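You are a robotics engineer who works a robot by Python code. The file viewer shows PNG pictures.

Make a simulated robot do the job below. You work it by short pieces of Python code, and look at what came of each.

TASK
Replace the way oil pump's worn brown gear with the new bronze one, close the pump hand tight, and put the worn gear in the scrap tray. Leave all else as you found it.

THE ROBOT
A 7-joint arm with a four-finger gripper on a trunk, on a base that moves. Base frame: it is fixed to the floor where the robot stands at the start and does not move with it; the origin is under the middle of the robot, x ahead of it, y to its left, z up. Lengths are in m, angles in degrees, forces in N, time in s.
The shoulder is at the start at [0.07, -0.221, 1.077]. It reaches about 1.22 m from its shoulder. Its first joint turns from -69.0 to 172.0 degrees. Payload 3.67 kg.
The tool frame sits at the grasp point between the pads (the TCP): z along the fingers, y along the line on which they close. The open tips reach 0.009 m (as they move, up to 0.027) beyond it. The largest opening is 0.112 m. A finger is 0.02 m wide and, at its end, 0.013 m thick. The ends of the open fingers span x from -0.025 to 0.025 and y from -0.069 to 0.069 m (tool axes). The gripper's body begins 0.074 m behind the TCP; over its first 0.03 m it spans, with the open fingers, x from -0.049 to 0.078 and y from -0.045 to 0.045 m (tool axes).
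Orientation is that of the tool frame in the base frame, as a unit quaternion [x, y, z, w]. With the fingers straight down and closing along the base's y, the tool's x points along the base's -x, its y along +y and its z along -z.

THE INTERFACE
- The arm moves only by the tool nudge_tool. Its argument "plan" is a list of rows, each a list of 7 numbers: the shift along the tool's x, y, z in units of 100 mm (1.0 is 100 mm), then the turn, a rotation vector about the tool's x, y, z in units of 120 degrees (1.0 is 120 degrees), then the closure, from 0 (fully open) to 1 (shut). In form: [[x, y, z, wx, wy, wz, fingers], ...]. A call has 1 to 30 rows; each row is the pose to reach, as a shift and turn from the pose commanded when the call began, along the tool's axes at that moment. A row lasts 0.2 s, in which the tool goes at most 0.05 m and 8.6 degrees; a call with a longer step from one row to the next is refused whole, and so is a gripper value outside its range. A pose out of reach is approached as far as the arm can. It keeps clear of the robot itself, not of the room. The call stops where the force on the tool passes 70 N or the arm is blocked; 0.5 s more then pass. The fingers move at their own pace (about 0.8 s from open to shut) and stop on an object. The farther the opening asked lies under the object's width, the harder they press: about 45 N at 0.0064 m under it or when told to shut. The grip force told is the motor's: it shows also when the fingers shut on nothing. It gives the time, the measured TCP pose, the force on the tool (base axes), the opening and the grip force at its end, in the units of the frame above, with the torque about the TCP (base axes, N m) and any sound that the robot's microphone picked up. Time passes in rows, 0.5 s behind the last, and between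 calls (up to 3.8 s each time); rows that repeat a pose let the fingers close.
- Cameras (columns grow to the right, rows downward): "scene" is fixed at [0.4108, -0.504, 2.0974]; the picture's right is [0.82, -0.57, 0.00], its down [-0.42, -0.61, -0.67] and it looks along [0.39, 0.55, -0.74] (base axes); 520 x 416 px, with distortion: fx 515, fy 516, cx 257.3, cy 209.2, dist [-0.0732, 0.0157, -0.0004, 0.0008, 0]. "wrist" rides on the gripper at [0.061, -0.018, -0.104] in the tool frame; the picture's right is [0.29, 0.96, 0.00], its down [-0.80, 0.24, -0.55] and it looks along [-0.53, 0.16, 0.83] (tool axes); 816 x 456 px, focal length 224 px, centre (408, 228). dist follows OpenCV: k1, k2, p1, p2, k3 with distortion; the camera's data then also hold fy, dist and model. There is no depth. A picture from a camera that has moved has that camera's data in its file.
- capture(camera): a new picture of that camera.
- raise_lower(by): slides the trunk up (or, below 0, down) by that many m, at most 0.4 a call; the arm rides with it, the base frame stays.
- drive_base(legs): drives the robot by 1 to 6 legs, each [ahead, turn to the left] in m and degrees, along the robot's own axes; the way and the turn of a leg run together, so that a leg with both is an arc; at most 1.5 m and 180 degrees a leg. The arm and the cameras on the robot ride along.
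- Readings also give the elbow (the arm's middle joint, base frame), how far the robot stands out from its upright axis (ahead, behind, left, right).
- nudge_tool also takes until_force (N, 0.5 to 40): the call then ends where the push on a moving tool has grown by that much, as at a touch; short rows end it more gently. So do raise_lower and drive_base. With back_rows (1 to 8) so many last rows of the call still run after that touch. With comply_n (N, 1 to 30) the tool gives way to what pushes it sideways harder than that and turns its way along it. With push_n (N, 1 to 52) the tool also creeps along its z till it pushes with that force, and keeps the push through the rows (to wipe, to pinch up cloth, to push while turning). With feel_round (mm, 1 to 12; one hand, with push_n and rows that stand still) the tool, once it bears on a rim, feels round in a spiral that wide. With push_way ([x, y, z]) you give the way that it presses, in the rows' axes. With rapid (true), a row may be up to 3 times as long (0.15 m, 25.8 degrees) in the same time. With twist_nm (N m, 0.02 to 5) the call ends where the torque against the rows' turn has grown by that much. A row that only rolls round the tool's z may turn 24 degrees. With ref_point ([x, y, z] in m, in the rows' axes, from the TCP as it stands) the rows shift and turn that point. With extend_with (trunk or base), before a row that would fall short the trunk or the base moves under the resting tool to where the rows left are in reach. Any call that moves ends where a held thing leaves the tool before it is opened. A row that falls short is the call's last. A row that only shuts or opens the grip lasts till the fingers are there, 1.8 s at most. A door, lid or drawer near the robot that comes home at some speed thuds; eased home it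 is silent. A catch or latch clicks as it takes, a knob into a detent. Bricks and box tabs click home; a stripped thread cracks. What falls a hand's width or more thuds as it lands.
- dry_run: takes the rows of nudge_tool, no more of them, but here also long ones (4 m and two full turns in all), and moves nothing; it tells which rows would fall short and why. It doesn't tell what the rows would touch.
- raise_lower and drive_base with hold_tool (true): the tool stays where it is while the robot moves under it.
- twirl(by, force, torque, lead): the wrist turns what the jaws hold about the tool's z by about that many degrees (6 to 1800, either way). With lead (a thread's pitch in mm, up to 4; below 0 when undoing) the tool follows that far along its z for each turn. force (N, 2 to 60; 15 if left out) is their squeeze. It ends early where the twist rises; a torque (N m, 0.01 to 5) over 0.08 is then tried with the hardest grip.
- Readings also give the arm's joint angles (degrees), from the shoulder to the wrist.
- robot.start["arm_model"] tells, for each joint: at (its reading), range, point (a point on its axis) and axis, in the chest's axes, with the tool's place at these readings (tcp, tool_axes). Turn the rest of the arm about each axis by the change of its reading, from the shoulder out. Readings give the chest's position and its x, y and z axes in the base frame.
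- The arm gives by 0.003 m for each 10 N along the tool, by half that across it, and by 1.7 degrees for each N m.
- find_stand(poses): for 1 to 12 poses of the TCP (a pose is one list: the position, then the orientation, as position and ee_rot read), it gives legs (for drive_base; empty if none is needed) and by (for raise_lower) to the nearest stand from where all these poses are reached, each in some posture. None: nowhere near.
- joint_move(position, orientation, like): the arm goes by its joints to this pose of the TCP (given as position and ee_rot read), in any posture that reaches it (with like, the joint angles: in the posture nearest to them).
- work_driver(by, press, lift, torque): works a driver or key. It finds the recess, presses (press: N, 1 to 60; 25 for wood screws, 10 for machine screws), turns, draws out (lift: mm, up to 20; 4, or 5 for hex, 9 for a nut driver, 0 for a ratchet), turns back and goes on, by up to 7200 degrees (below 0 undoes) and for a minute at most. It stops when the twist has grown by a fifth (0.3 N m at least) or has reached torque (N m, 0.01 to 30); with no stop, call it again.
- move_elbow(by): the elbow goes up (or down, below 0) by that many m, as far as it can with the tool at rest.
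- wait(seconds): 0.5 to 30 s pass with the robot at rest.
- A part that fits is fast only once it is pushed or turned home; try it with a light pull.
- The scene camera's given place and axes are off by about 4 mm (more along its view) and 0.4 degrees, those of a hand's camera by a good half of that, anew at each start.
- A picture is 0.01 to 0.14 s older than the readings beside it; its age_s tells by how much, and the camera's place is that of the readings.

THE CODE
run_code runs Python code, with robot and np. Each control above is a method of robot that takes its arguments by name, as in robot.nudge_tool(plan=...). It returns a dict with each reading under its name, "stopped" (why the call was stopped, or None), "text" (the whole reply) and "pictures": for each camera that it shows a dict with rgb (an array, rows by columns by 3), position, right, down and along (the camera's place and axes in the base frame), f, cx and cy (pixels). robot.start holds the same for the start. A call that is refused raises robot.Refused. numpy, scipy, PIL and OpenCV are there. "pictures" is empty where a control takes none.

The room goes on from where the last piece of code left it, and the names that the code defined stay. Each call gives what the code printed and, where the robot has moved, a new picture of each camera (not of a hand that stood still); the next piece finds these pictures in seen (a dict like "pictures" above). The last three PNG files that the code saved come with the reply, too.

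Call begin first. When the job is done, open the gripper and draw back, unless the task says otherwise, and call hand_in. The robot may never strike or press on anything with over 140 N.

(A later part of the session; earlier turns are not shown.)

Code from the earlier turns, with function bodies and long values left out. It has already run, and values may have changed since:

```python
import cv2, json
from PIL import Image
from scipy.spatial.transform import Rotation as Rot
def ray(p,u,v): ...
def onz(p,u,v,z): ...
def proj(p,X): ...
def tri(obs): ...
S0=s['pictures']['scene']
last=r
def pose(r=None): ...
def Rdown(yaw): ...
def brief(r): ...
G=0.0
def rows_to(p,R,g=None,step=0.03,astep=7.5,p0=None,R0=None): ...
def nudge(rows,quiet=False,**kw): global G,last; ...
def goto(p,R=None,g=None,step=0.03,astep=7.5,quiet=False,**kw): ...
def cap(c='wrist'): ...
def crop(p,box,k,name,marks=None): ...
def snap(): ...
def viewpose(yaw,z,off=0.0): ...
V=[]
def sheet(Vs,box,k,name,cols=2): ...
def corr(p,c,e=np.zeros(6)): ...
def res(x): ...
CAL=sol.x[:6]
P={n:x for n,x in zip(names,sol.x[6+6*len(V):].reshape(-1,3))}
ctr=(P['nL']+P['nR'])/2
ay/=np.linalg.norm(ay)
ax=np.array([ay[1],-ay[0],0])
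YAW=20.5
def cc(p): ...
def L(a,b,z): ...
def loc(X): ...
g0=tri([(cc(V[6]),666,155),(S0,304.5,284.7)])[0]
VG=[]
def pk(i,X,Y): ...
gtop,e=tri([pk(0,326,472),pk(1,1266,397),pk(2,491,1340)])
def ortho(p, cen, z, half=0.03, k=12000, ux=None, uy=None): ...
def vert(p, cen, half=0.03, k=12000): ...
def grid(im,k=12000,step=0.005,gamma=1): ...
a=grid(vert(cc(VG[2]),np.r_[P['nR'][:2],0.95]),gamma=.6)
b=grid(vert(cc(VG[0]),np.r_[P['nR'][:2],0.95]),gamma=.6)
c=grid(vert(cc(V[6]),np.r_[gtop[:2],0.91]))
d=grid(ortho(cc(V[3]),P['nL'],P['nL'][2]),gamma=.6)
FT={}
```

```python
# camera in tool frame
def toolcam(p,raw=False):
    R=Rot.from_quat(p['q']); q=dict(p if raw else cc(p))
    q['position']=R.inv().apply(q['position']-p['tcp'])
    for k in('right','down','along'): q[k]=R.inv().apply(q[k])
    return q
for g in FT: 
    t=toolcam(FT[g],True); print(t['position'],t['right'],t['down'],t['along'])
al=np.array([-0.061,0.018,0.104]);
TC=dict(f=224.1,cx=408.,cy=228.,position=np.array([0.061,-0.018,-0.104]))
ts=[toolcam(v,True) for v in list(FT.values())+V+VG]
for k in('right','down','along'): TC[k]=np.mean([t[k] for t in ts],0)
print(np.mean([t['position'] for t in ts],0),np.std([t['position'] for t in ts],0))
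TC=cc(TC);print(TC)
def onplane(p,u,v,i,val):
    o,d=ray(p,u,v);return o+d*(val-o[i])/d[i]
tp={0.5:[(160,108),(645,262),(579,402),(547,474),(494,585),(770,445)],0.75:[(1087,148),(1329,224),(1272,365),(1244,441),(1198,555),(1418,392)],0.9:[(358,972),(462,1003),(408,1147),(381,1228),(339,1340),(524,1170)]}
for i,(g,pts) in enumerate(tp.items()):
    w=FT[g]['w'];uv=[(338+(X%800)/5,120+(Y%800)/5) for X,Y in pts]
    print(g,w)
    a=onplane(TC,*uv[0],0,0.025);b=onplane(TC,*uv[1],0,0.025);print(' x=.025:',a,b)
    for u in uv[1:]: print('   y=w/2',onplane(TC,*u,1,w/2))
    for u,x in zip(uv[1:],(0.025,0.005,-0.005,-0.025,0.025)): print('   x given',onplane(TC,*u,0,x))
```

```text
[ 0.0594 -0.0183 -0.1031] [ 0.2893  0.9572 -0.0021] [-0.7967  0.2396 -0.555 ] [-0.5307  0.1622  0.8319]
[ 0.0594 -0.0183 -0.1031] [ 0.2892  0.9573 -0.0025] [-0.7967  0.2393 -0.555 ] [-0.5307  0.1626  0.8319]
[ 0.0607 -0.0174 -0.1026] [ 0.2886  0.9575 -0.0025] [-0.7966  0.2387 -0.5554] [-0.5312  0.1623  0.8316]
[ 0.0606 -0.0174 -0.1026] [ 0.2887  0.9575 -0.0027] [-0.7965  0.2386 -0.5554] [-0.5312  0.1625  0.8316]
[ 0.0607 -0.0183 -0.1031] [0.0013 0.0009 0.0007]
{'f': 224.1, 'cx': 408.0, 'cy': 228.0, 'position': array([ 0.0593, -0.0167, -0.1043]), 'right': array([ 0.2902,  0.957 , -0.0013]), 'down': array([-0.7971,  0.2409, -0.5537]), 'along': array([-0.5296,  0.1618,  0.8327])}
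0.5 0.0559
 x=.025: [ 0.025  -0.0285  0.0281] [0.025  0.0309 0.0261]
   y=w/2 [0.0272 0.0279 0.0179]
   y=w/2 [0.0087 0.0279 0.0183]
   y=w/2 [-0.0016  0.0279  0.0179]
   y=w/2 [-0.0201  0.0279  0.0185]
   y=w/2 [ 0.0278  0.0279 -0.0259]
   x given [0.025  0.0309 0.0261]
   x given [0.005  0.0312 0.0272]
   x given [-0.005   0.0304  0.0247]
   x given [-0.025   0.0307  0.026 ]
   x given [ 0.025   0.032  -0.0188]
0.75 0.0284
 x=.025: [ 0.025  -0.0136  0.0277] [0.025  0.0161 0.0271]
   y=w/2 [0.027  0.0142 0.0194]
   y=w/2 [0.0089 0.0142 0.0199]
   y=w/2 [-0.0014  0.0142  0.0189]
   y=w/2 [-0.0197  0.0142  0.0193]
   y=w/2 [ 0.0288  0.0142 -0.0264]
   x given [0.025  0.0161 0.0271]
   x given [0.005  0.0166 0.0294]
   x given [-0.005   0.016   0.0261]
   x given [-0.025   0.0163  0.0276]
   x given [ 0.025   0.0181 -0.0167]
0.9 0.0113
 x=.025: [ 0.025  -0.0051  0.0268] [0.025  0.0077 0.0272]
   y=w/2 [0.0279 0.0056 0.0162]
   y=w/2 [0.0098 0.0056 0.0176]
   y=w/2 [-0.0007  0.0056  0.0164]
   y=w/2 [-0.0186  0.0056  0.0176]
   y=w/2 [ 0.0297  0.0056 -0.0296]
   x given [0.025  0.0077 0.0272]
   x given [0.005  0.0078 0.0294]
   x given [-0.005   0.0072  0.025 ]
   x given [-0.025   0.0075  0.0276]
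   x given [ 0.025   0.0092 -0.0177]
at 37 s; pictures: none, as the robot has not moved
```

```python
CMD=[np.array([0.9015,0.0978,0.9997]),pose()[1]]
def sync():
    CMD[0],CMD[1]=pose()
def mv(rows,free=True,quiet=False,**kw):
    r=nudge(rows,quiet=True,**kw)
    e=np.array(rows[-1],float)
    p=CMD[0]+CMD[1].apply(e[:3]/10); R=CMD[1]*Rot.from_rotvec(np.radians(e[3:6]*120))
    pm,Rm=pose()
    if r['stopped'] or any(k in kw for k in('push_n','comply_n','feel_round','ref_point')): sync()
    else:
        if free:
            p=p+0.25*(pm-p); R=R*Rot.from_rotvec(0.25*(R.inv()*Rm).as_rotvec())
        CMD[0],CMD[1]=p,R
    if not quiet:
        brief(r); print('   meas-cmd mm',(pm-CMD[0])*1e3)
    return r
def go(p=None,R=None,g=None,step=0.03,astep=8,hold=1,**kw):
    p=CMD[0] if p is None else np.array(p,float); R=CMD[1] if R is None else R
    while True:
        rows=rows_to(p,R,g,step,astep,*CMD)
        if len(rows)+hold<=30: return mv(rows+[rows[-1]]*hold,**kw)
        r=mv(rows[:25],**{**kw,'quiet':True})
        if r['stopped']: brief(r); return r
def rel(dx=0,dy=0,dz=0,**kw): return go(CMD[0]+np.array([dx,dy,dz]),**kw)
def grip(g,n=2,**kw): return mv([[0,0,0,0,0,0,g]]*n,free=False,**kw)
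def gw(w): return float(np.clip(1-w/0.112,0,1))
def F(t=1.0):
    r=robot.wait(seconds=t); R=CMD[1]
    f=np.array(r.get('mean force',r['force']));print('F base',f,'tool',R.inv().apply(f).round(2),'T',r['wrist_torque'],'p',r['position'],'w',r['grip_width']);return f
def cmdcam():
    # wrist camera from the commanded pose
    return {**TC,'position':CMD[0]+CMD[1].apply(TC['position']),**{k:CMD[1].apply(TC[k]) for k in('right','down','along')}}
go([0.86,0.15,1.02],Rdown(YAW),g=0.55)
go(np.r_[P['nL'][:2],1.02],Rdown(YAW))
go(np.r_[P['nL'][:2],0.997],Rdown(YAW),hold=3)
w=snap()
a=grid(ortho(cc(w),P['nL'],P['nL'][2]),gamma=.6)
b=grid(ortho({**cmdcam(),'rgb':w['rgb']},P['nL'],P['nL'][2]),gamma=.6)
Image.fromarray(np.hstack([a,b])).save('a.png')
```

```text
t 38.3 p [0.8597 0.1524 1.0206] yaw 20.6 z [ 0.  0. -1.] F [1.1, -0.6, 0.3] T [-0.03, 0.02, -0.02] w 0.0508 0.0 stop None J [119.3, 14.6, 78.9, 108.8, 116.2, 78.6, -112.2]
   joints allow a turn about the tool's z of : [320.0, -60.0]
   meas-cmd mm [-0.225  1.8    0.45 ]
t 40.1 p [0.7688 0.2865 1.0197] yaw 20.6 z [ 0.  0. -1.] F [-1.1, 0.4, -0.1] T [-0.01, -0.02, -0.03] w 0.0508 0.1 stop None J [120.6, -0.5, 83.0, 104.5, 118.6, 76.4, -101.2]
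   joints allow a turn about the tool's z of : [300.0, -80.0]
   meas-cmd mm [-0.7489 -0.0983 -0.225 ]
t 41.0 p [0.7689 0.2876 0.9968] yaw 20.6 z [-0.002  -0.0004 -1.    ] F [-0.3, 0.3, -0.5] T [0.0, 0.01, 0.02] w 0.0508 0.1 stop None J [120.0, -1.1, 81.1, 105.3, 117.6, 74.3, -100.8]
   mean force : [0.11, 0.04, -0.78]
   joints allow a turn about the tool's z of : [180.0, -80.0]
   meas-cmd mm [-0.6739  0.7267 -0.15  ]
at 41 s; pictures: scene, wrist, a.png
```

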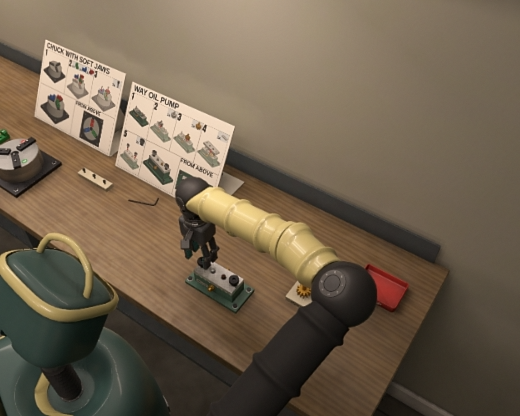

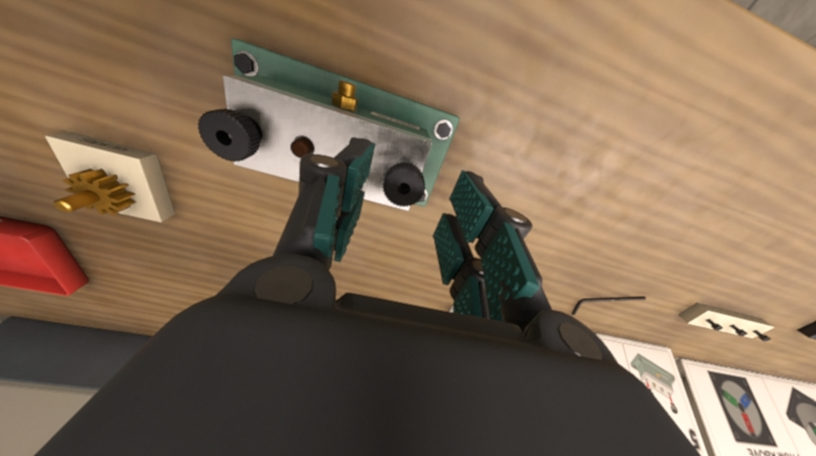

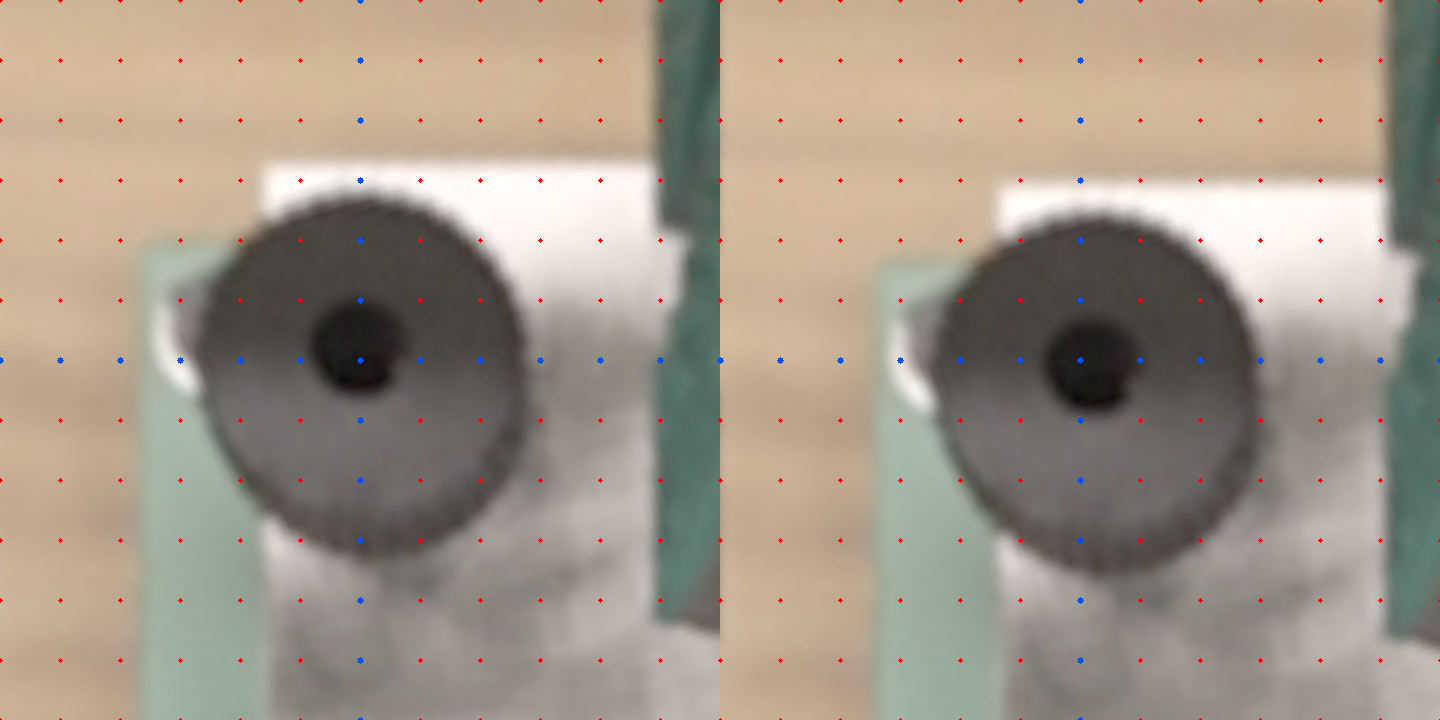

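```python
go(np.r_[(P['nL']-0.001*ay-0.0004*ax)[:2],0.9782],Rdown(YAW),g=gw(0.042),step=0.005,until_force=6)
F(1)
grip(gw(0.032));grip(gw(0.027));F(1)
grip(gw(0.023));F(1)
w=snap();crop(w,(338,120,498,280),6,'a.png')
```

```text
t 42.1 p [0.7687 0.2875 0.9782] yaw 20.6 z [-0.002  -0.0004 -1.    ] F [0.0, 1.1, 0.3] T [-0.02, 0.01, 0.01] w 0.0417 0.1 stop None J [119.1, -1.4, 80.0, 105.8, 116.3, 73.2, -100.3]
   joints allow a turn about the tool's z of : [170.0, -80.0]
   meas-cmd mm [-0.8055  1.4593  0.    ]
F base [ 0.15  0.07 -0.14] tool [-0.17  0.01  0.14] T [0.0, 0.0, -0.02] p [0.7686, 0.2876, 0.9785] w 0.0422
t 43.9 p [0.7688 0.2875 0.9784] yaw 20.6 z [-0.002  -0.0004 -1.    ] F [1.0, -0.2, 0.5] T [0.01, 0.03, 0.0] w 0.0321 0.1 stop None J [119.0, -1.4, 80.0, 105.8, 116.3, 73.2, -100.3]
   mean force : [0.16, -0.16, -0.15]
   joints allow a turn about the tool's z of : [170.0, -80.0]
   meas-cmd mm [-0.7055  1.4593  0.2   ]
t 44.7 p [0.7702 0.2862 0.9787] yaw 20.5 z [-0.002  -0.0004 -1.    ] F [1.4, -3.3, 0.9] T [-0.08, -0.02, 0.02] w 0.027 1.8 stop None J [119.1, -1.4, 80.0, 105.8, 116.3, 73.3, -100.3]
   mean force : [0.99, -2.62, 0.22]
   joints allow a turn about the tool's z of : [170.0, -80.0]
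   meas-cmd mm [0.6945 0.1593 0.5   ]
F base [ 1.67 -4.17  0.23] tool [-0.1  -4.49 -0.23] T [-0.1, -0.06, 0.0] p [0.7702, 0.2862, 0.9787] w 0.027
t 46.7 p [0.7708 0.2844 0.9792] yaw 20.2 z [ 0.007  -0.0049 -1.    ] F [1.4, -6.4, 1.0] T [-0.12, -0.04, 0.08] w 0.0259 17.2 stop None J [119.3, -1.5, 79.9, 105.9, 116.1, 73.2, -99.7]
   mean force : [2.0, -5.85, 0.75]
   joints allow a turn about the tool's z of : [170.0, -80.0]
   meas-cmd mm [ 1.2945 -1.6407  1.    ]
F base [ 2.03 -5.71  0.67] tool [ 0.1  -6.06 -0.67] T [-0.11, -0.03, 0.07] p [0.7708, 0.2843, 0.9792] w 0.0259
at 48 s; pictures: scene, wrist, a.png
```

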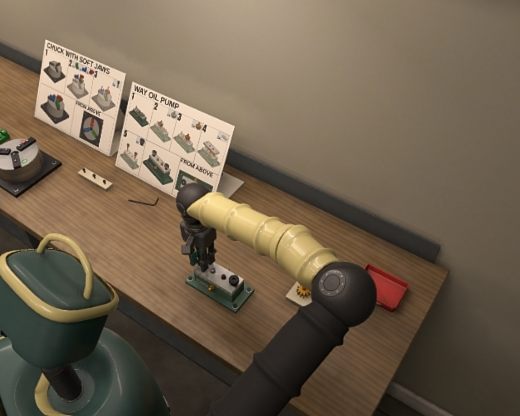

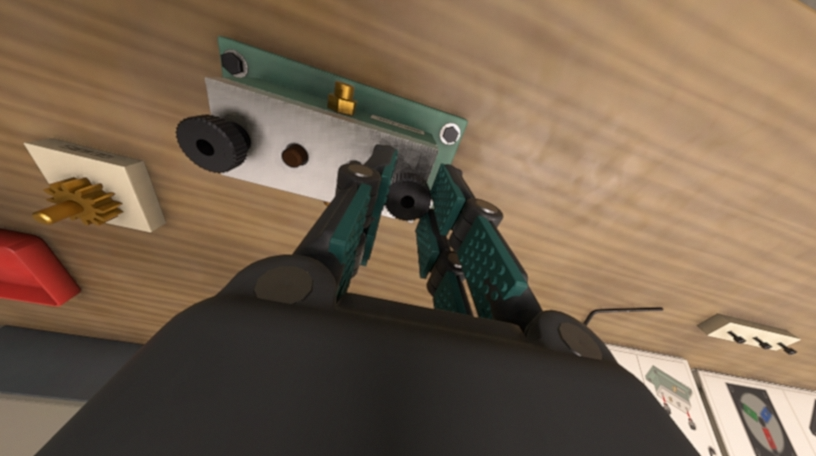

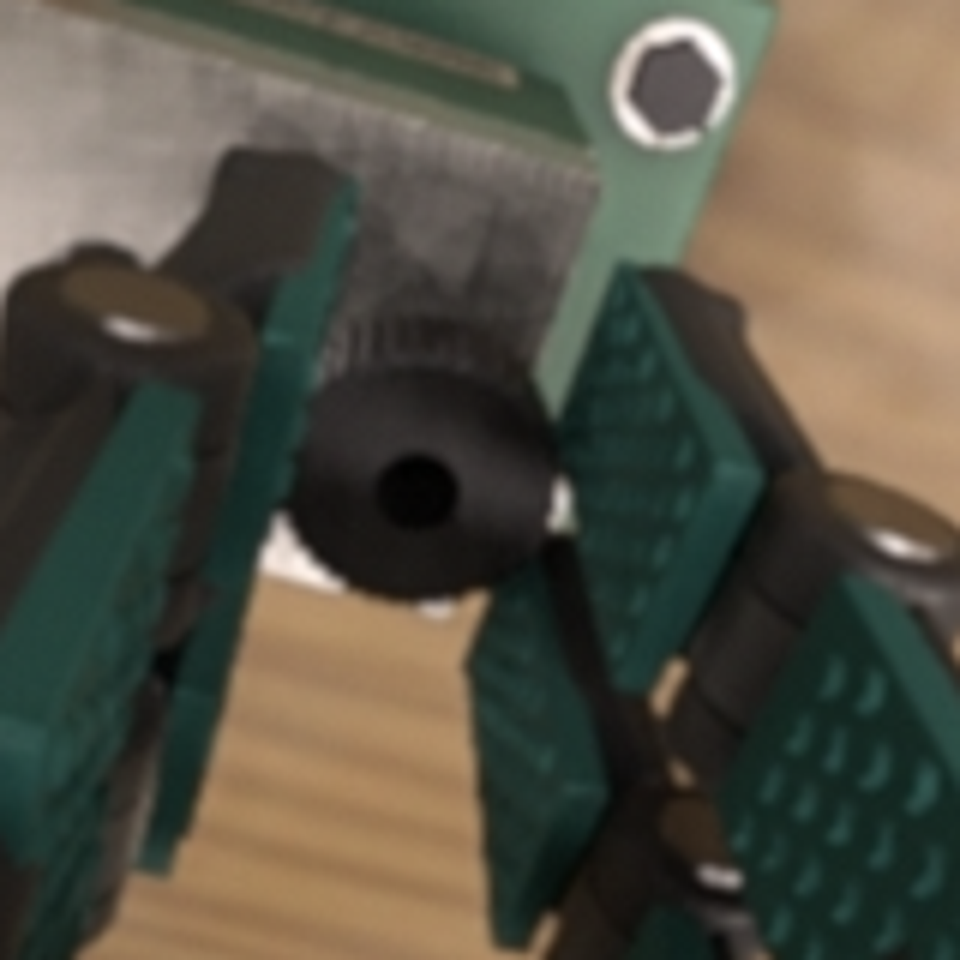

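```python
def tshift(dx=0,dy=0,dz=0,g=None,n=3,**kw):
    g=G if g is None else g
    kw.setdefault('free',False)
    return mv([[dx*10,dy*10,dz*10,0,0,0,g]]*n,**kw)
def nullforce(it=3,tol=0.8,gain=0.0002,axes=(1,1,0),f0=np.zeros(3)):
    for i in range(it):
        f=CMD[1].inv().apply(F(1)-f0)*np.array(axes)
        if np.abs(f).max()<tol: break
        d=np.clip(f*gain,-0.0015,0.0015); tshift(*d,quiet=True)
    print('cmd',CMD[0],loc(CMD[0]))
nullforce(4)
w=snap()
a=grid(ortho(cc(w),P['nL'],P['nL'][2]),gamma=.6)
b=grid(ortho({**cmdcam(),'rgb':w['rgb']},P['nL'],P['nL'][2]),gamma=.6)
Image.fromarray(np.hstack([a,b])).save('a.png')
```

```text
F base [ 2.33 -5.95  0.54] tool [-0.1  -6.39 -0.54] T [-0.07, -0.02, 0.02] p [0.7708, 0.2843, 0.9792] w 0.0259
F base [-2.74 -2.59 -0.39] tool [ 3.47 -1.46  0.39] T [-0.05, 0.01, -0.01] p [0.7709, 0.2843, 0.9792] w 0.0259
F base [-1.49 -0.34 -2.87] tool [1.51 0.2  2.87] T [-0.07, 0.02, 0.02] p [0.7709, 0.2842, 0.9792] w 0.0259
F base [-1.57 -0.5  -3.24] tool [1.64 0.08 3.24] T [-0.06, 0.02, -0.02] p [0.7709, 0.2842, 0.9792] w 0.0259
cmd [0.7688 0.2842 0.9782] [-0.0018  0.0527  0.9782]
at 55 s; pictures: scene, wrist, a.png
```

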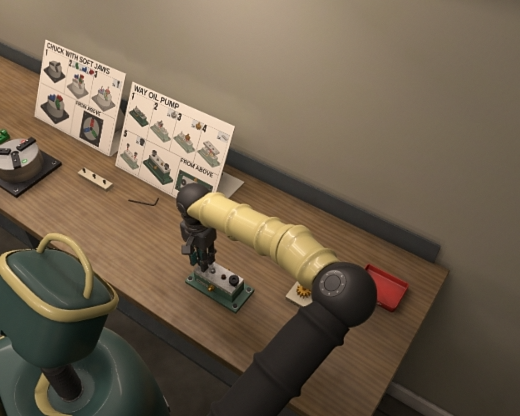

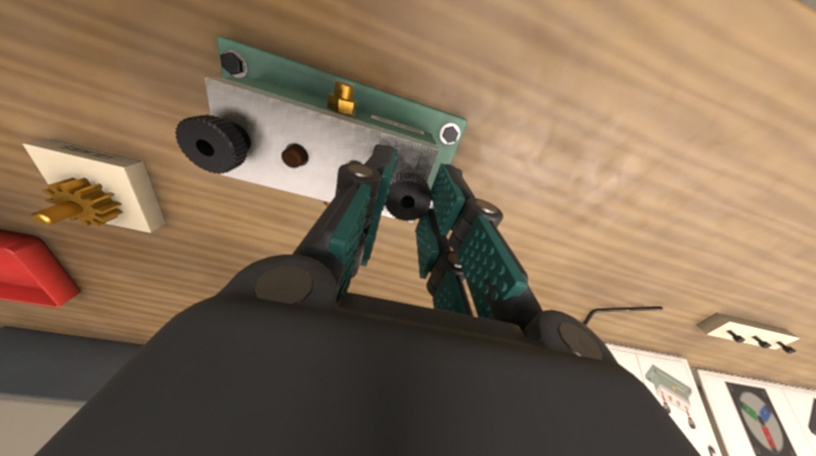

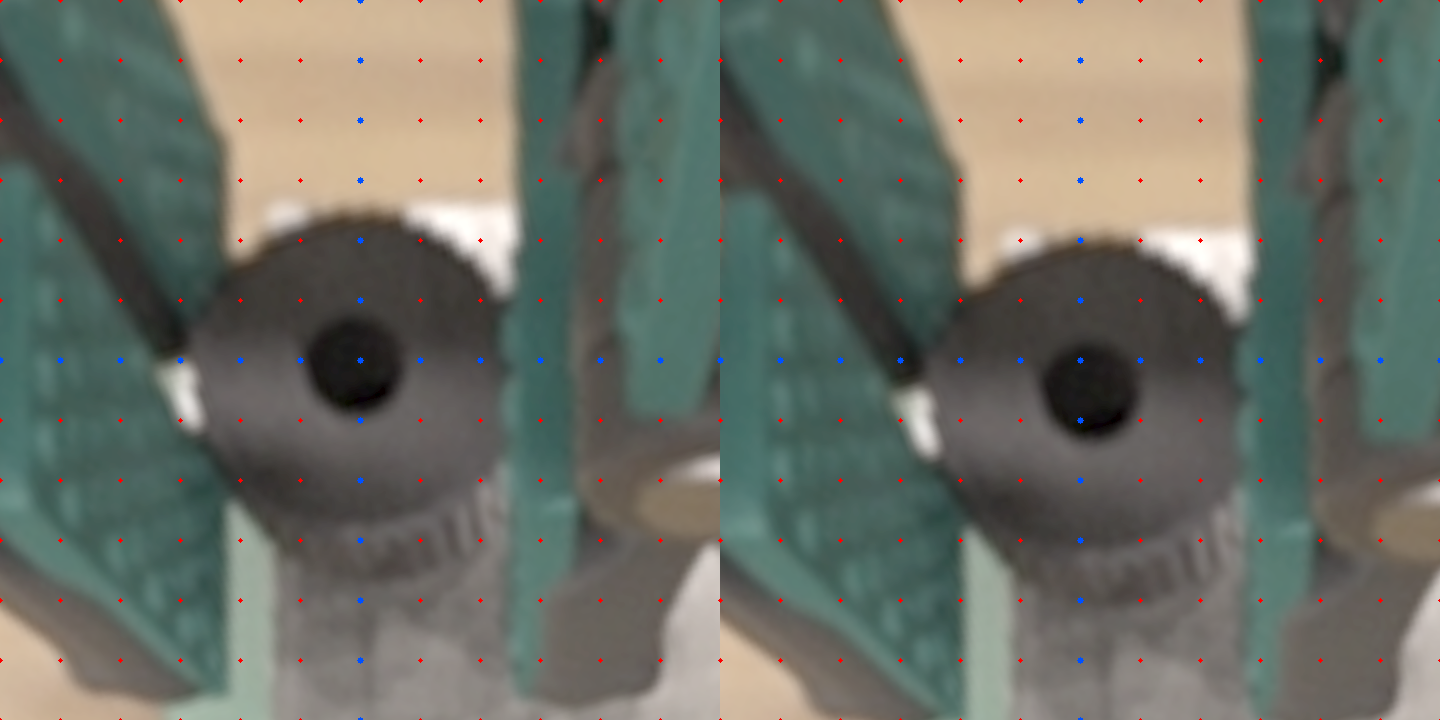

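```python
nL_cmd=CMD[0].copy()
grip(1.0)
for i in range(8):
    r=mv([[0,0,0,0,0,-2/120,1.0]],free=False,quiet=True)
    print(i,r['wrist_torque'],r['force'],r['grip_width'],r['grip_force'],r['joint angles'][6],r['stopped'])
```

```text
t 55.8 p [0.7708 0.2842 0.9792] yaw 20.4 z [ 0.0063 -0.0009 -1.    ] F [2.6, -2.5, 0.5] T [-0.04, -0.03, 0.12] w 0.0259 42.5 stop None J [119.3, -1.3, 79.9, 106.1, 116.0, 73.1, -99.7]
   mean force : [1.94, -2.14, -0.22]
   joints allow a turn about the tool's z of : [170.0, -80.0]
   meas-cmd mm [1.988  0.0352 0.9995]
0 [-0.03, -0.01, -0.07] [0.5, -0.4, -3.7] 0.0259 42.9 -101.7 None
1 [-0.01, -0.02, -0.06] [0.2, -1.0, -3.1] 0.0259 42.8 -103.5 None
2 [0.03, 0.04, -0.04] [-2.0, -0.6, -3.9] 0.0259 43.1 -105.3 None
3 [-0.04, -0.07, -0.04] [1.8, 0.7, -2.0] 0.0259 42.5 -107.1 None
4 [0.01, 0.0, -0.03] [-0.4, 0.2, -0.2] 0.0259 42.6 -109.1 None
5 [-0.01, -0.02, -0.07] [0.6, -1.8, -3.0] 0.0259 43.1 -110.9 None
6 [0.02, -0.01, -0.02] [2.3, -0.3, -1.8] 0.0259 42.9 -112.7 None
7 [-0.02, -0.03, -0.03] [-2.0, -0.7, -0.8] 0.0259 42.8 -114.7 None
at 59 s; pictures: scene, wrist
```

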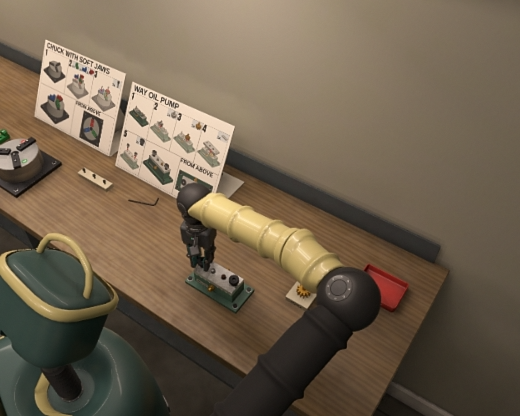

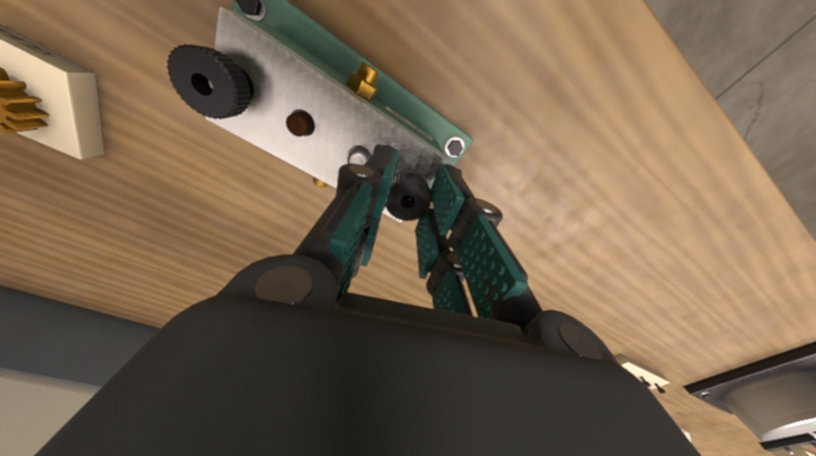

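```python
last=robot.twirl(by=-720,force=20,torque=0.6,lead=-1.25);print(last['text']);sync()
w=snap();crop(w,(338,120,498,280),6,'a.png')
```

```text
clock: 112.9
position: [0.7699, 0.2858, 0.9826]
ee_rot: [-0.316, 0.949, 0.007, 0.005]
force: [-0.3, -0.3, -0.5]
mean force: [-0.08, -0.16, -0.22]
wrist_torque: [0.0, -0.01, -0.03]
grip_width: 0.0386
grip_force: 0.2
joint angles: [108.6, 0.2, 89.1, 106.5, 107.2, 83.2, -111.8]
elbow: [0.8578, -0.1905, 1.2458]
trunk travel left (down, up): [-0.525, 0.315]
robot x, y, heading: [0.2931, -0.0017, -0.3]
stands out: [0.649, 0.28, 0.335, 0.3]
chest position: [0.2954, -0.0006, 1.0781]
chest axes: [[1.0, -0.0043, -0.0002], [0.0043, 1.0, 0.0001], [0.0002, -0.0001, 1.0]]
fingers rolled: -720.0
strokes: 5
at 113 s; pictures: scene, wrist, a.png
```

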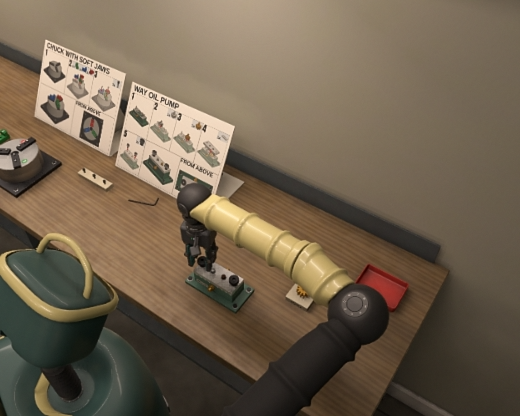

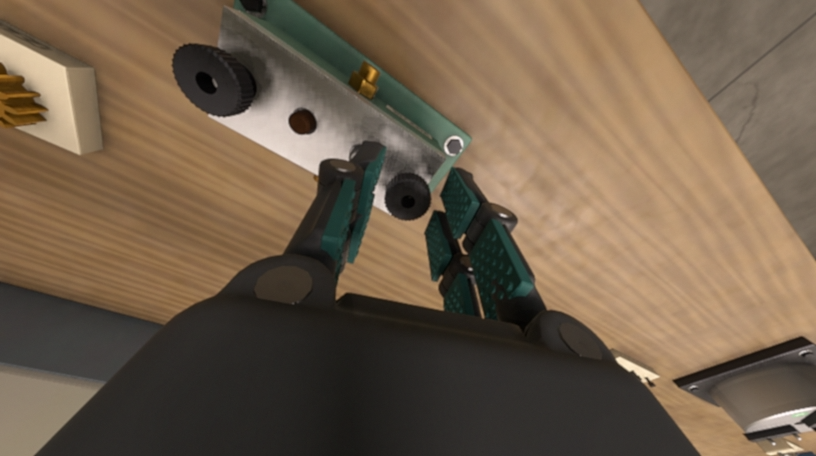

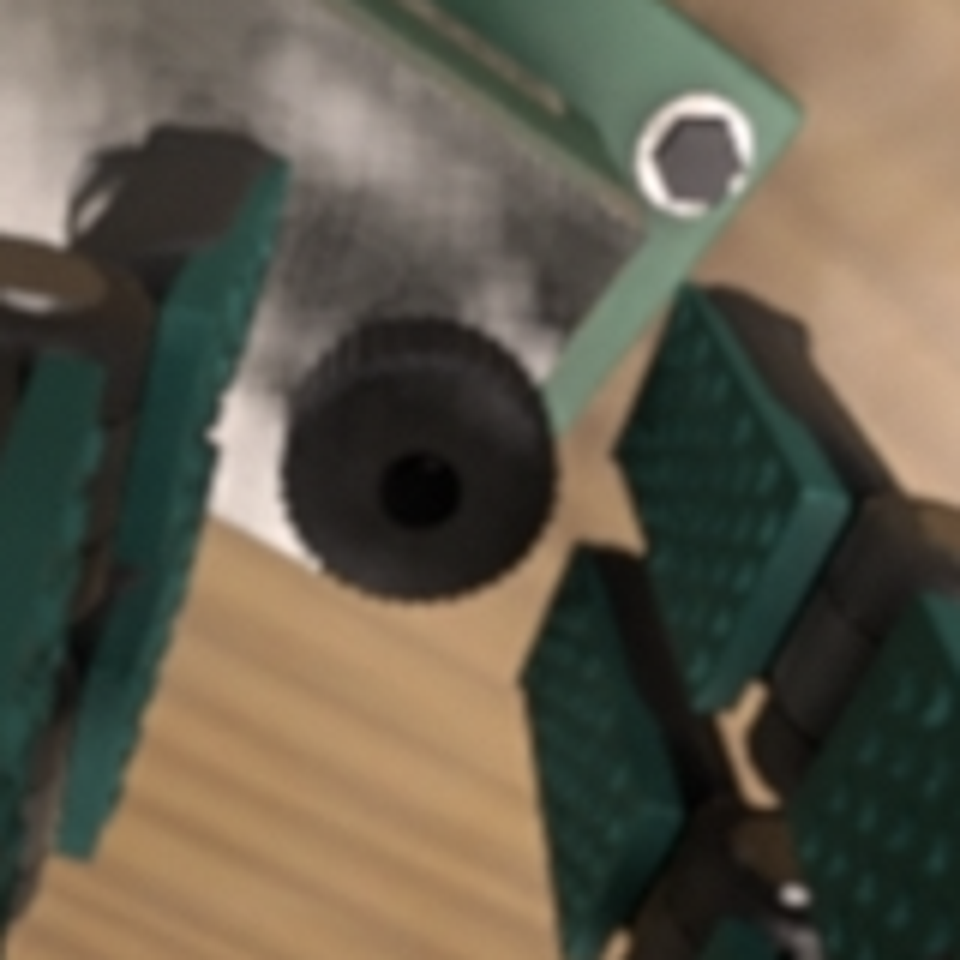

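```python
last=robot.twirl(by=-1800,force=20,torque=0.6,lead=-1.25);print(last['text']);sync()
w=snap();crop(w,(338,120,498,280),6,'a.png')
```

```text
clock: 139.8
position: [0.7694, 0.2859, 0.9889]
ee_rot: [-0.622, 0.783, 0.008, 0.002]
force: [-0.7, 0.0, -0.7]
wrist_torque: [0.04, 0.0, -0.04]
grip_width: 0.0255
grip_force: 44.9
joint angles: [104.8, 0.3, 92.9, 106.1, 105.2, 87.8, -151.1]
elbow: [0.8665, -0.1902, 1.2122]
trunk travel left (down, up): [-0.526, 0.314]
robot x, y, heading: [0.2931, -0.0017, -0.3]
stands out: [0.657, 0.28, 0.337, 0.3]
chest position: [0.2955, -0.0006, 1.0781]
chest axes: [[1.0, -0.0043, -0.0002], [0.0043, 1.0, 0.0001], [0.0002, -0.0001, 1.0]]
fingers rolled: -400.0
strokes: 3
stopped: it has come off its thread and is still held
at 140 s; pictures: scene, wrist, a.png
```

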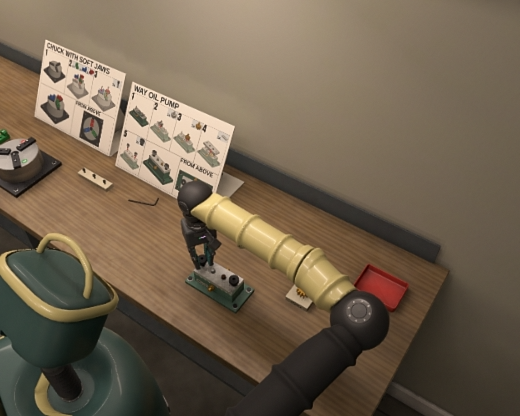

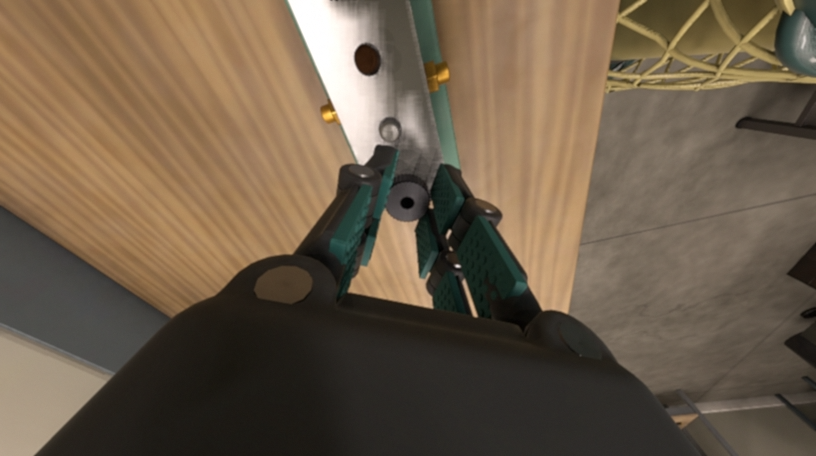

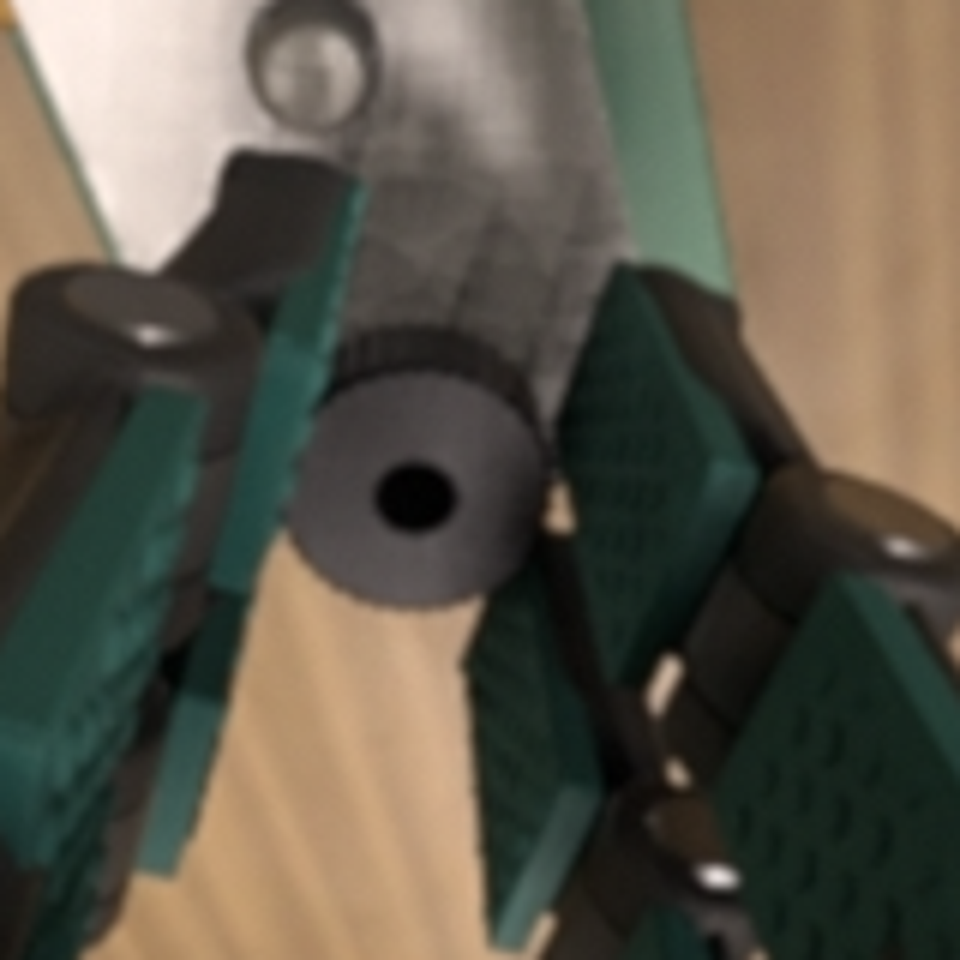

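```python
G=1.0
def yaw_of(R):
    M=R.as_matrix(); return np.degrees(np.arctan2(-M[1,0],-M[0,0]))
rel(dz=0.03,step=0.004,until_force=6)
go(CMD[0]+[0,0,0.01],Rdown(yaw_of(CMD[1])))
go(R=Rdown(YAW))
w=snap();crop(w,(338,80,498,240),6,'a.png')
```

```text
t 141.9 p [0.7699 0.283  1.02  ] yaw 76.9 z [-0.0068  0.015  -0.9999] F [-0.3, 0.5, -0.2] T [0.01, -0.01, 0.02] w 0.0255 45.2 stop None J [106.4, 0.4, 94.7, 105.1, 107.3, 89.4, -151.7]
   joints allow a turn about the tool's z of : [360.0, -20.0]
   meas-cmd mm [ 0.375 -2.175  0.825]
t 142.7 p [0.7682 0.285  1.028 ] yaw 76.8 z [ 0.  0. -1.] F [-0.7, 0.2, 0.1] T [0.03, -0.01, 0.0] w 0.0255 44.5 stop None J [107.3, 0.1, 95.1, 104.5, 108.1, 90.5, -151.9]
   joints allow a turn about the tool's z of : [360.0, -20.0]
   meas-cmd mm [-0.9938 -0.1312 -0.8812]
t 144.6 p [0.7684 0.2855 1.0279] yaw 20.4 z [-0.002  -0.0004 -1.    ] F [-0.5, -0.4, -0.6] T [-0.01, 0.03, 0.0] w 0.0255 45.3 stop None J [113.4, 0.3, 89.8, 104.4, 112.9, 84.4, -97.9]
   joints allow a turn about the tool's z of : [300.0, -80.0]
   meas-cmd mm [-0.5953  0.2766 -0.7359]
at 145 s; pictures: scene, wrist, a.png
```

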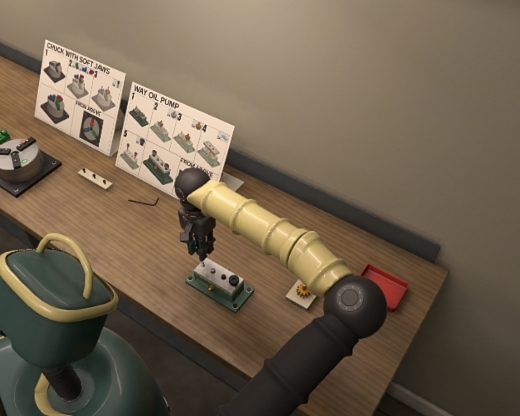

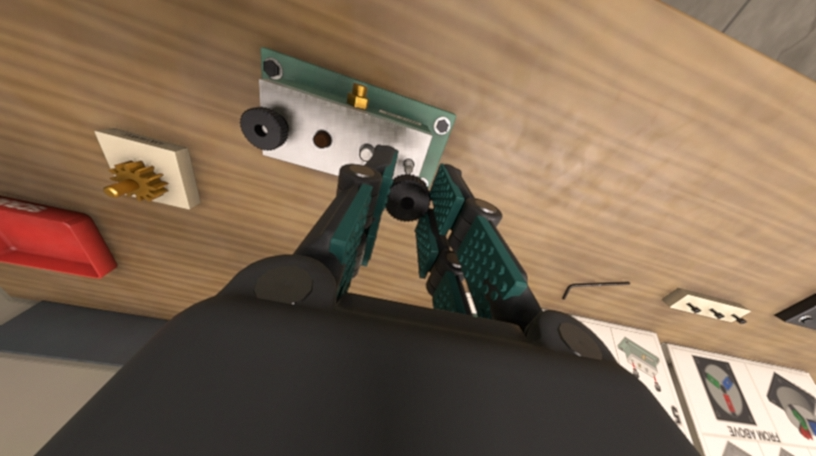

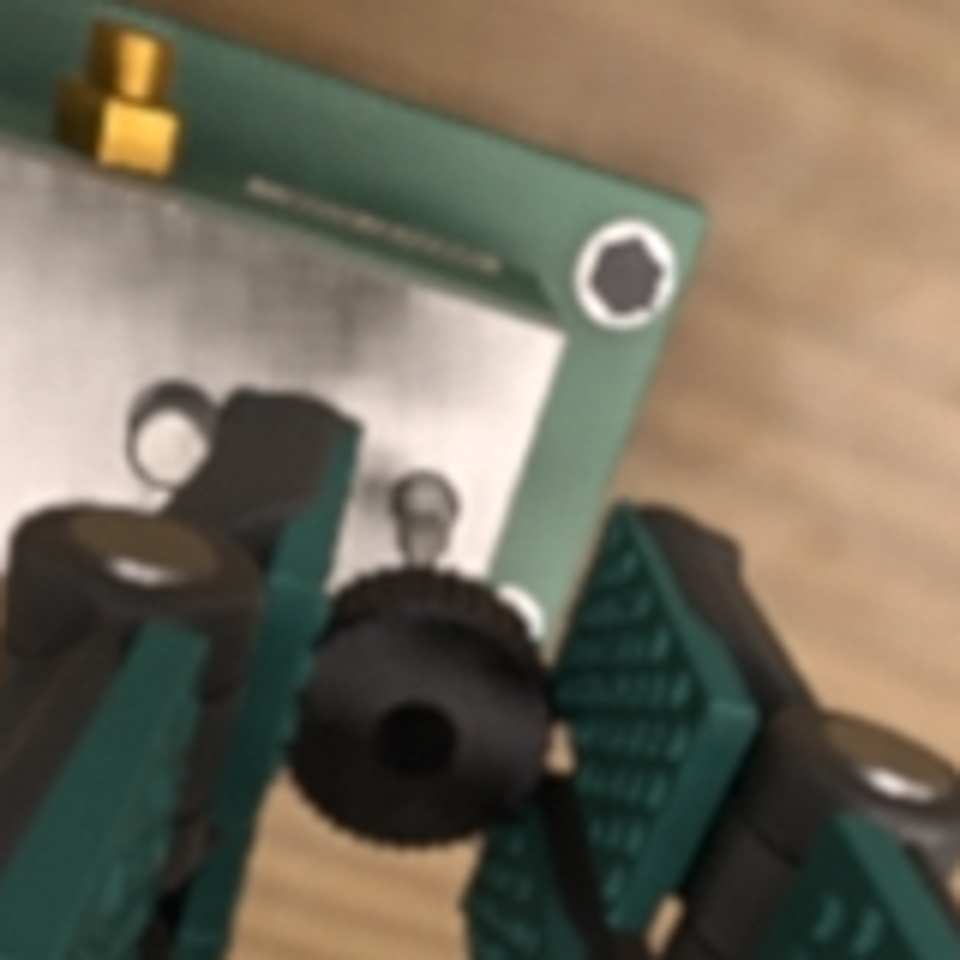

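```python
Wnut=w
go(L(0,0.17,1.02),Rdown(YAW))
go(L(0,0.17,0.935))
f0=F(0.5)
go(L(0,0.17,0.905),step=0.002,until_force=3)
F(0.5)
w=snap();crop(w,(338,120,498,280),6,'a.png')
```

```text
t 145.9 p [0.7303 0.3912 1.0195] yaw 20.6 z [-0.002  -0.0004 -1.    ] F [-0.4, 0.3, -1.1] T [0.02, 0.03, -0.03] w 0.0255 44.7 stop None J [113.8, -12.3, 90.4, 94.3, 113.0, 83.9, -95.4]
   joints allow a turn about the tool's z of : [150.0, -80.0]
   meas-cmd mm [ 0.6639 -2.6006 -0.375 ]
t 147.0 p [0.7283 0.3937 0.9345] yaw 20.6 z [-0.002  -0.0004 -1.    ] F [0.1, -0.7, -1.3] T [0.0, 0.01, -0.02] w 0.0255 44.5 stop None J [109.4, -13.5, 84.9, 96.4, 108.1, 78.8, -93.6]
   joints allow a turn about the tool's z of : [160.0, -80.0]
   meas-cmd mm [-0.8361 -0.7256 -0.375 ]
F base [ 0.05  0.14 -0.52] tool [-0.1   0.11  0.52] T [-0.04, -0.02, 0.02] p [0.7288, 0.3938, 0.9346] w 0.0255
t 149.9 p [0.7298 0.3947 0.9196] yaw 20.6 z [-0.0039 -0.0007 -1.    ] F [0.3, -1.4, 0.7] T [0.02, -0.01, -0.02] w 0.0255 45.2 stop stopped in row 10: the force on the tool changed by as much as was asked; the commanded pose now lies on the row's line, as far along as the tool got J [108.5, -13.8, 83.9, 96.6, 107.2, 77.9, -93.3]
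   joints allow a turn about the tool's z of : [160.0, -80.0]
   stopped in row 10 : the force on the tool changed by as much as was asked; the commanded pose now lies on the row's line, as far along as the tool got
   meas-cmd mm [0. 0. 0.]
F base [-0.22 -0.3   0.88] tool [ 0.32 -0.2  -0.88] T [0.02, 0.02, 0.01] p [0.7298, 0.3947, 0.9196] w 0.0255
at 150 s; pictures: scene, wrist, a.png
```

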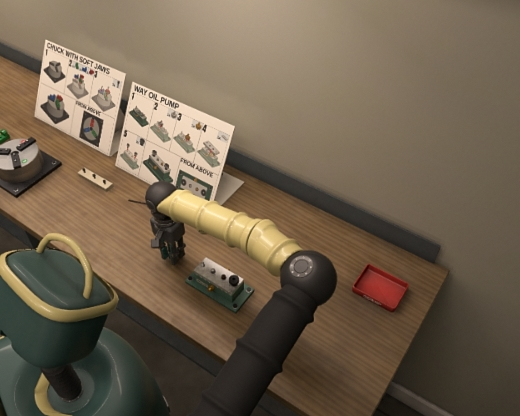

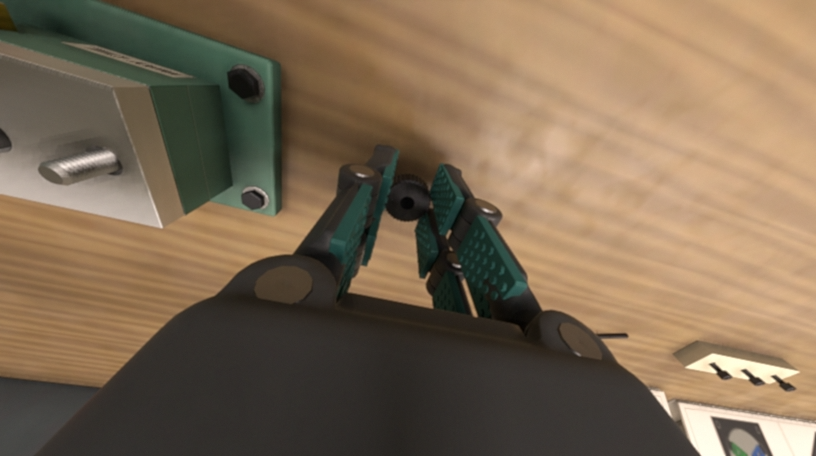

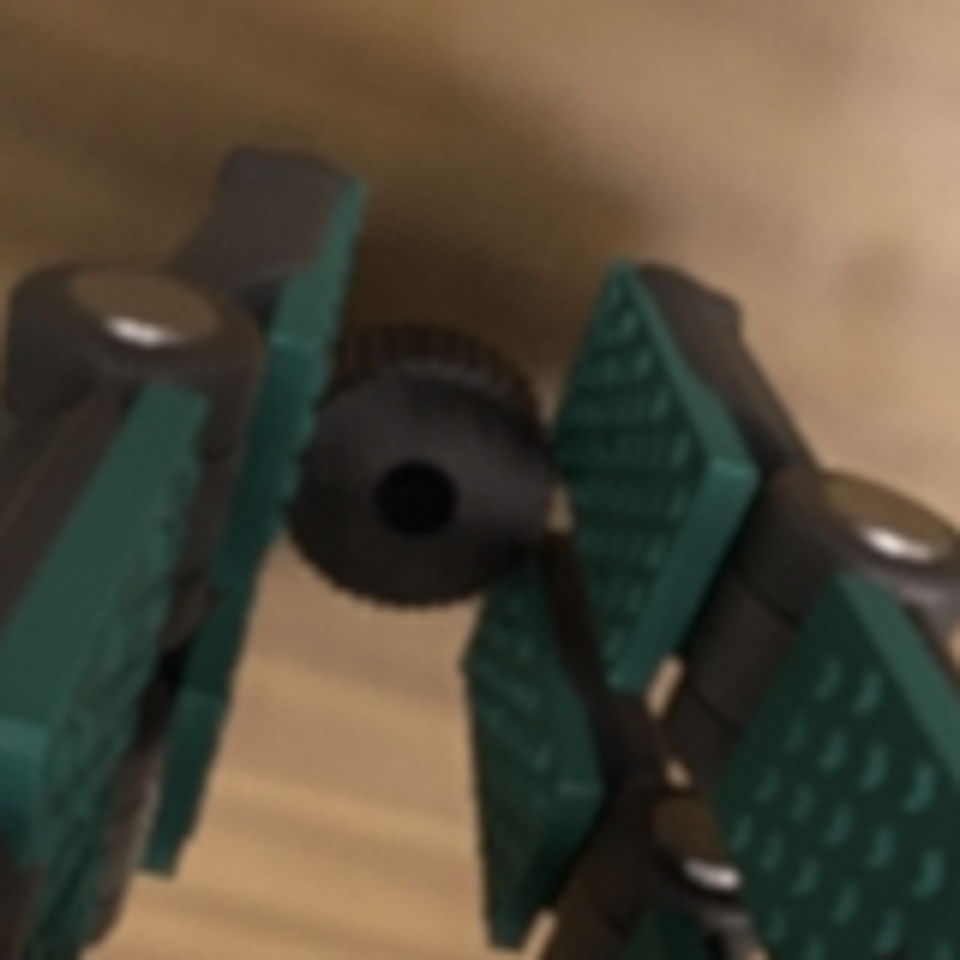

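```python
parkL=CMD[0].copy()
grip(gw(0.030),1,quiet=True);grip(gw(0.042),1)
wl=snap();crop(wl,(338,120,498,280),5,'a.png')
rel(dz=0.02,step=0.005,quiet=True)
go(L(0,0.17,1.02),Rdown(YAW))
WparkL=snap()
go(L(0,-0.0547-0.002,1.02),Rdown(YAW))
go(L(0,-0.0547-0.002,0.997),hold=3)
w=snap()
a=grid(ortho(cc(w),P['nR'],P['nR'][2]),gamma=.6)
b=grid(ortho({**cmdcam(),'rgb':w['rgb']},P['nR'],P['nR'][2]),gamma=.6)
Image.fromarray(np.hstack([a,b])).save('b.png')
# held-nut reference in the tool frame
for uv in [(338+418/6,120+491/6),(338+415/6,120+497/6)]: print(onplane(TC,*uv,2,0.9792-0.9627))
```

```text
t 152.1 p [0.7301 0.3947 0.9193] yaw 20.6 z [-0.0036 -0.0027 -1.    ] F [-0.6, -0.6, -0.8] T [0.02, 0.0, -0.01] w 0.0426 0.0 stop None J [108.5, -13.8, 83.9, 96.6, 107.2, 77.9, -93.4]
   mean force : [-0.11, 0.24, -0.14]
   joints allow a turn about the tool's z of : [160.0, -80.0]
   meas-cmd mm [ 0.3  0.  -0.3]
t 154.7 p [0.7305 0.3945 1.0193] yaw 20.6 z [-0.0039 -0.0007 -1.    ] F [0.8, -0.1, 1.3] T [0.01, 0.02, 0.01] w 0.0426 0.1 stop None J [113.3, -12.5, 90.7, 94.0, 112.6, 84.2, -95.3]
   joints allow a turn about the tool's z of : [150.0, -80.0]
   meas-cmd mm [ 0.8139 -0.1256 -0.525 ]
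t 156.8 p [0.808  0.1829 1.0198] yaw 20.8 z [ 0.0016  0.0023 -1.    ] F [0.2, 0.2, 0.2] T [-0.04, -0.01, -0.04] w 0.0426 0.0 stop None J [111.7, 12.0, 88.9, 111.7, 110.8, 85.3, -102.3]
   joints allow a turn about the tool's z of : [310.0, -70.0]
   meas-cmd mm [-0.5928  0.4367 -0.15  ]
t 157.6 p [0.8086 0.1816 0.9981] yaw 20.8 z [ 0.0016  0.0023 -1.    ] F [-0.5, 0.2, 0.6] T [0.0, 0.01, 0.02] w 0.0426 0.0 stop None J [110.6, 12.0, 87.5, 112.7, 109.1, 84.0, -101.7]
   mean force : [0.12, 0.03, -0.32]
   joints allow a turn about the tool's z of : [310.0, -70.0]
   meas-cmd mm [-0.1428 -0.5383  0.825 ]
[0.0005 0.0011 0.0165]
[-0.0002  0.001   0.0165]
at 158 s; pictures: scene, wrist, a.png, b.png
```

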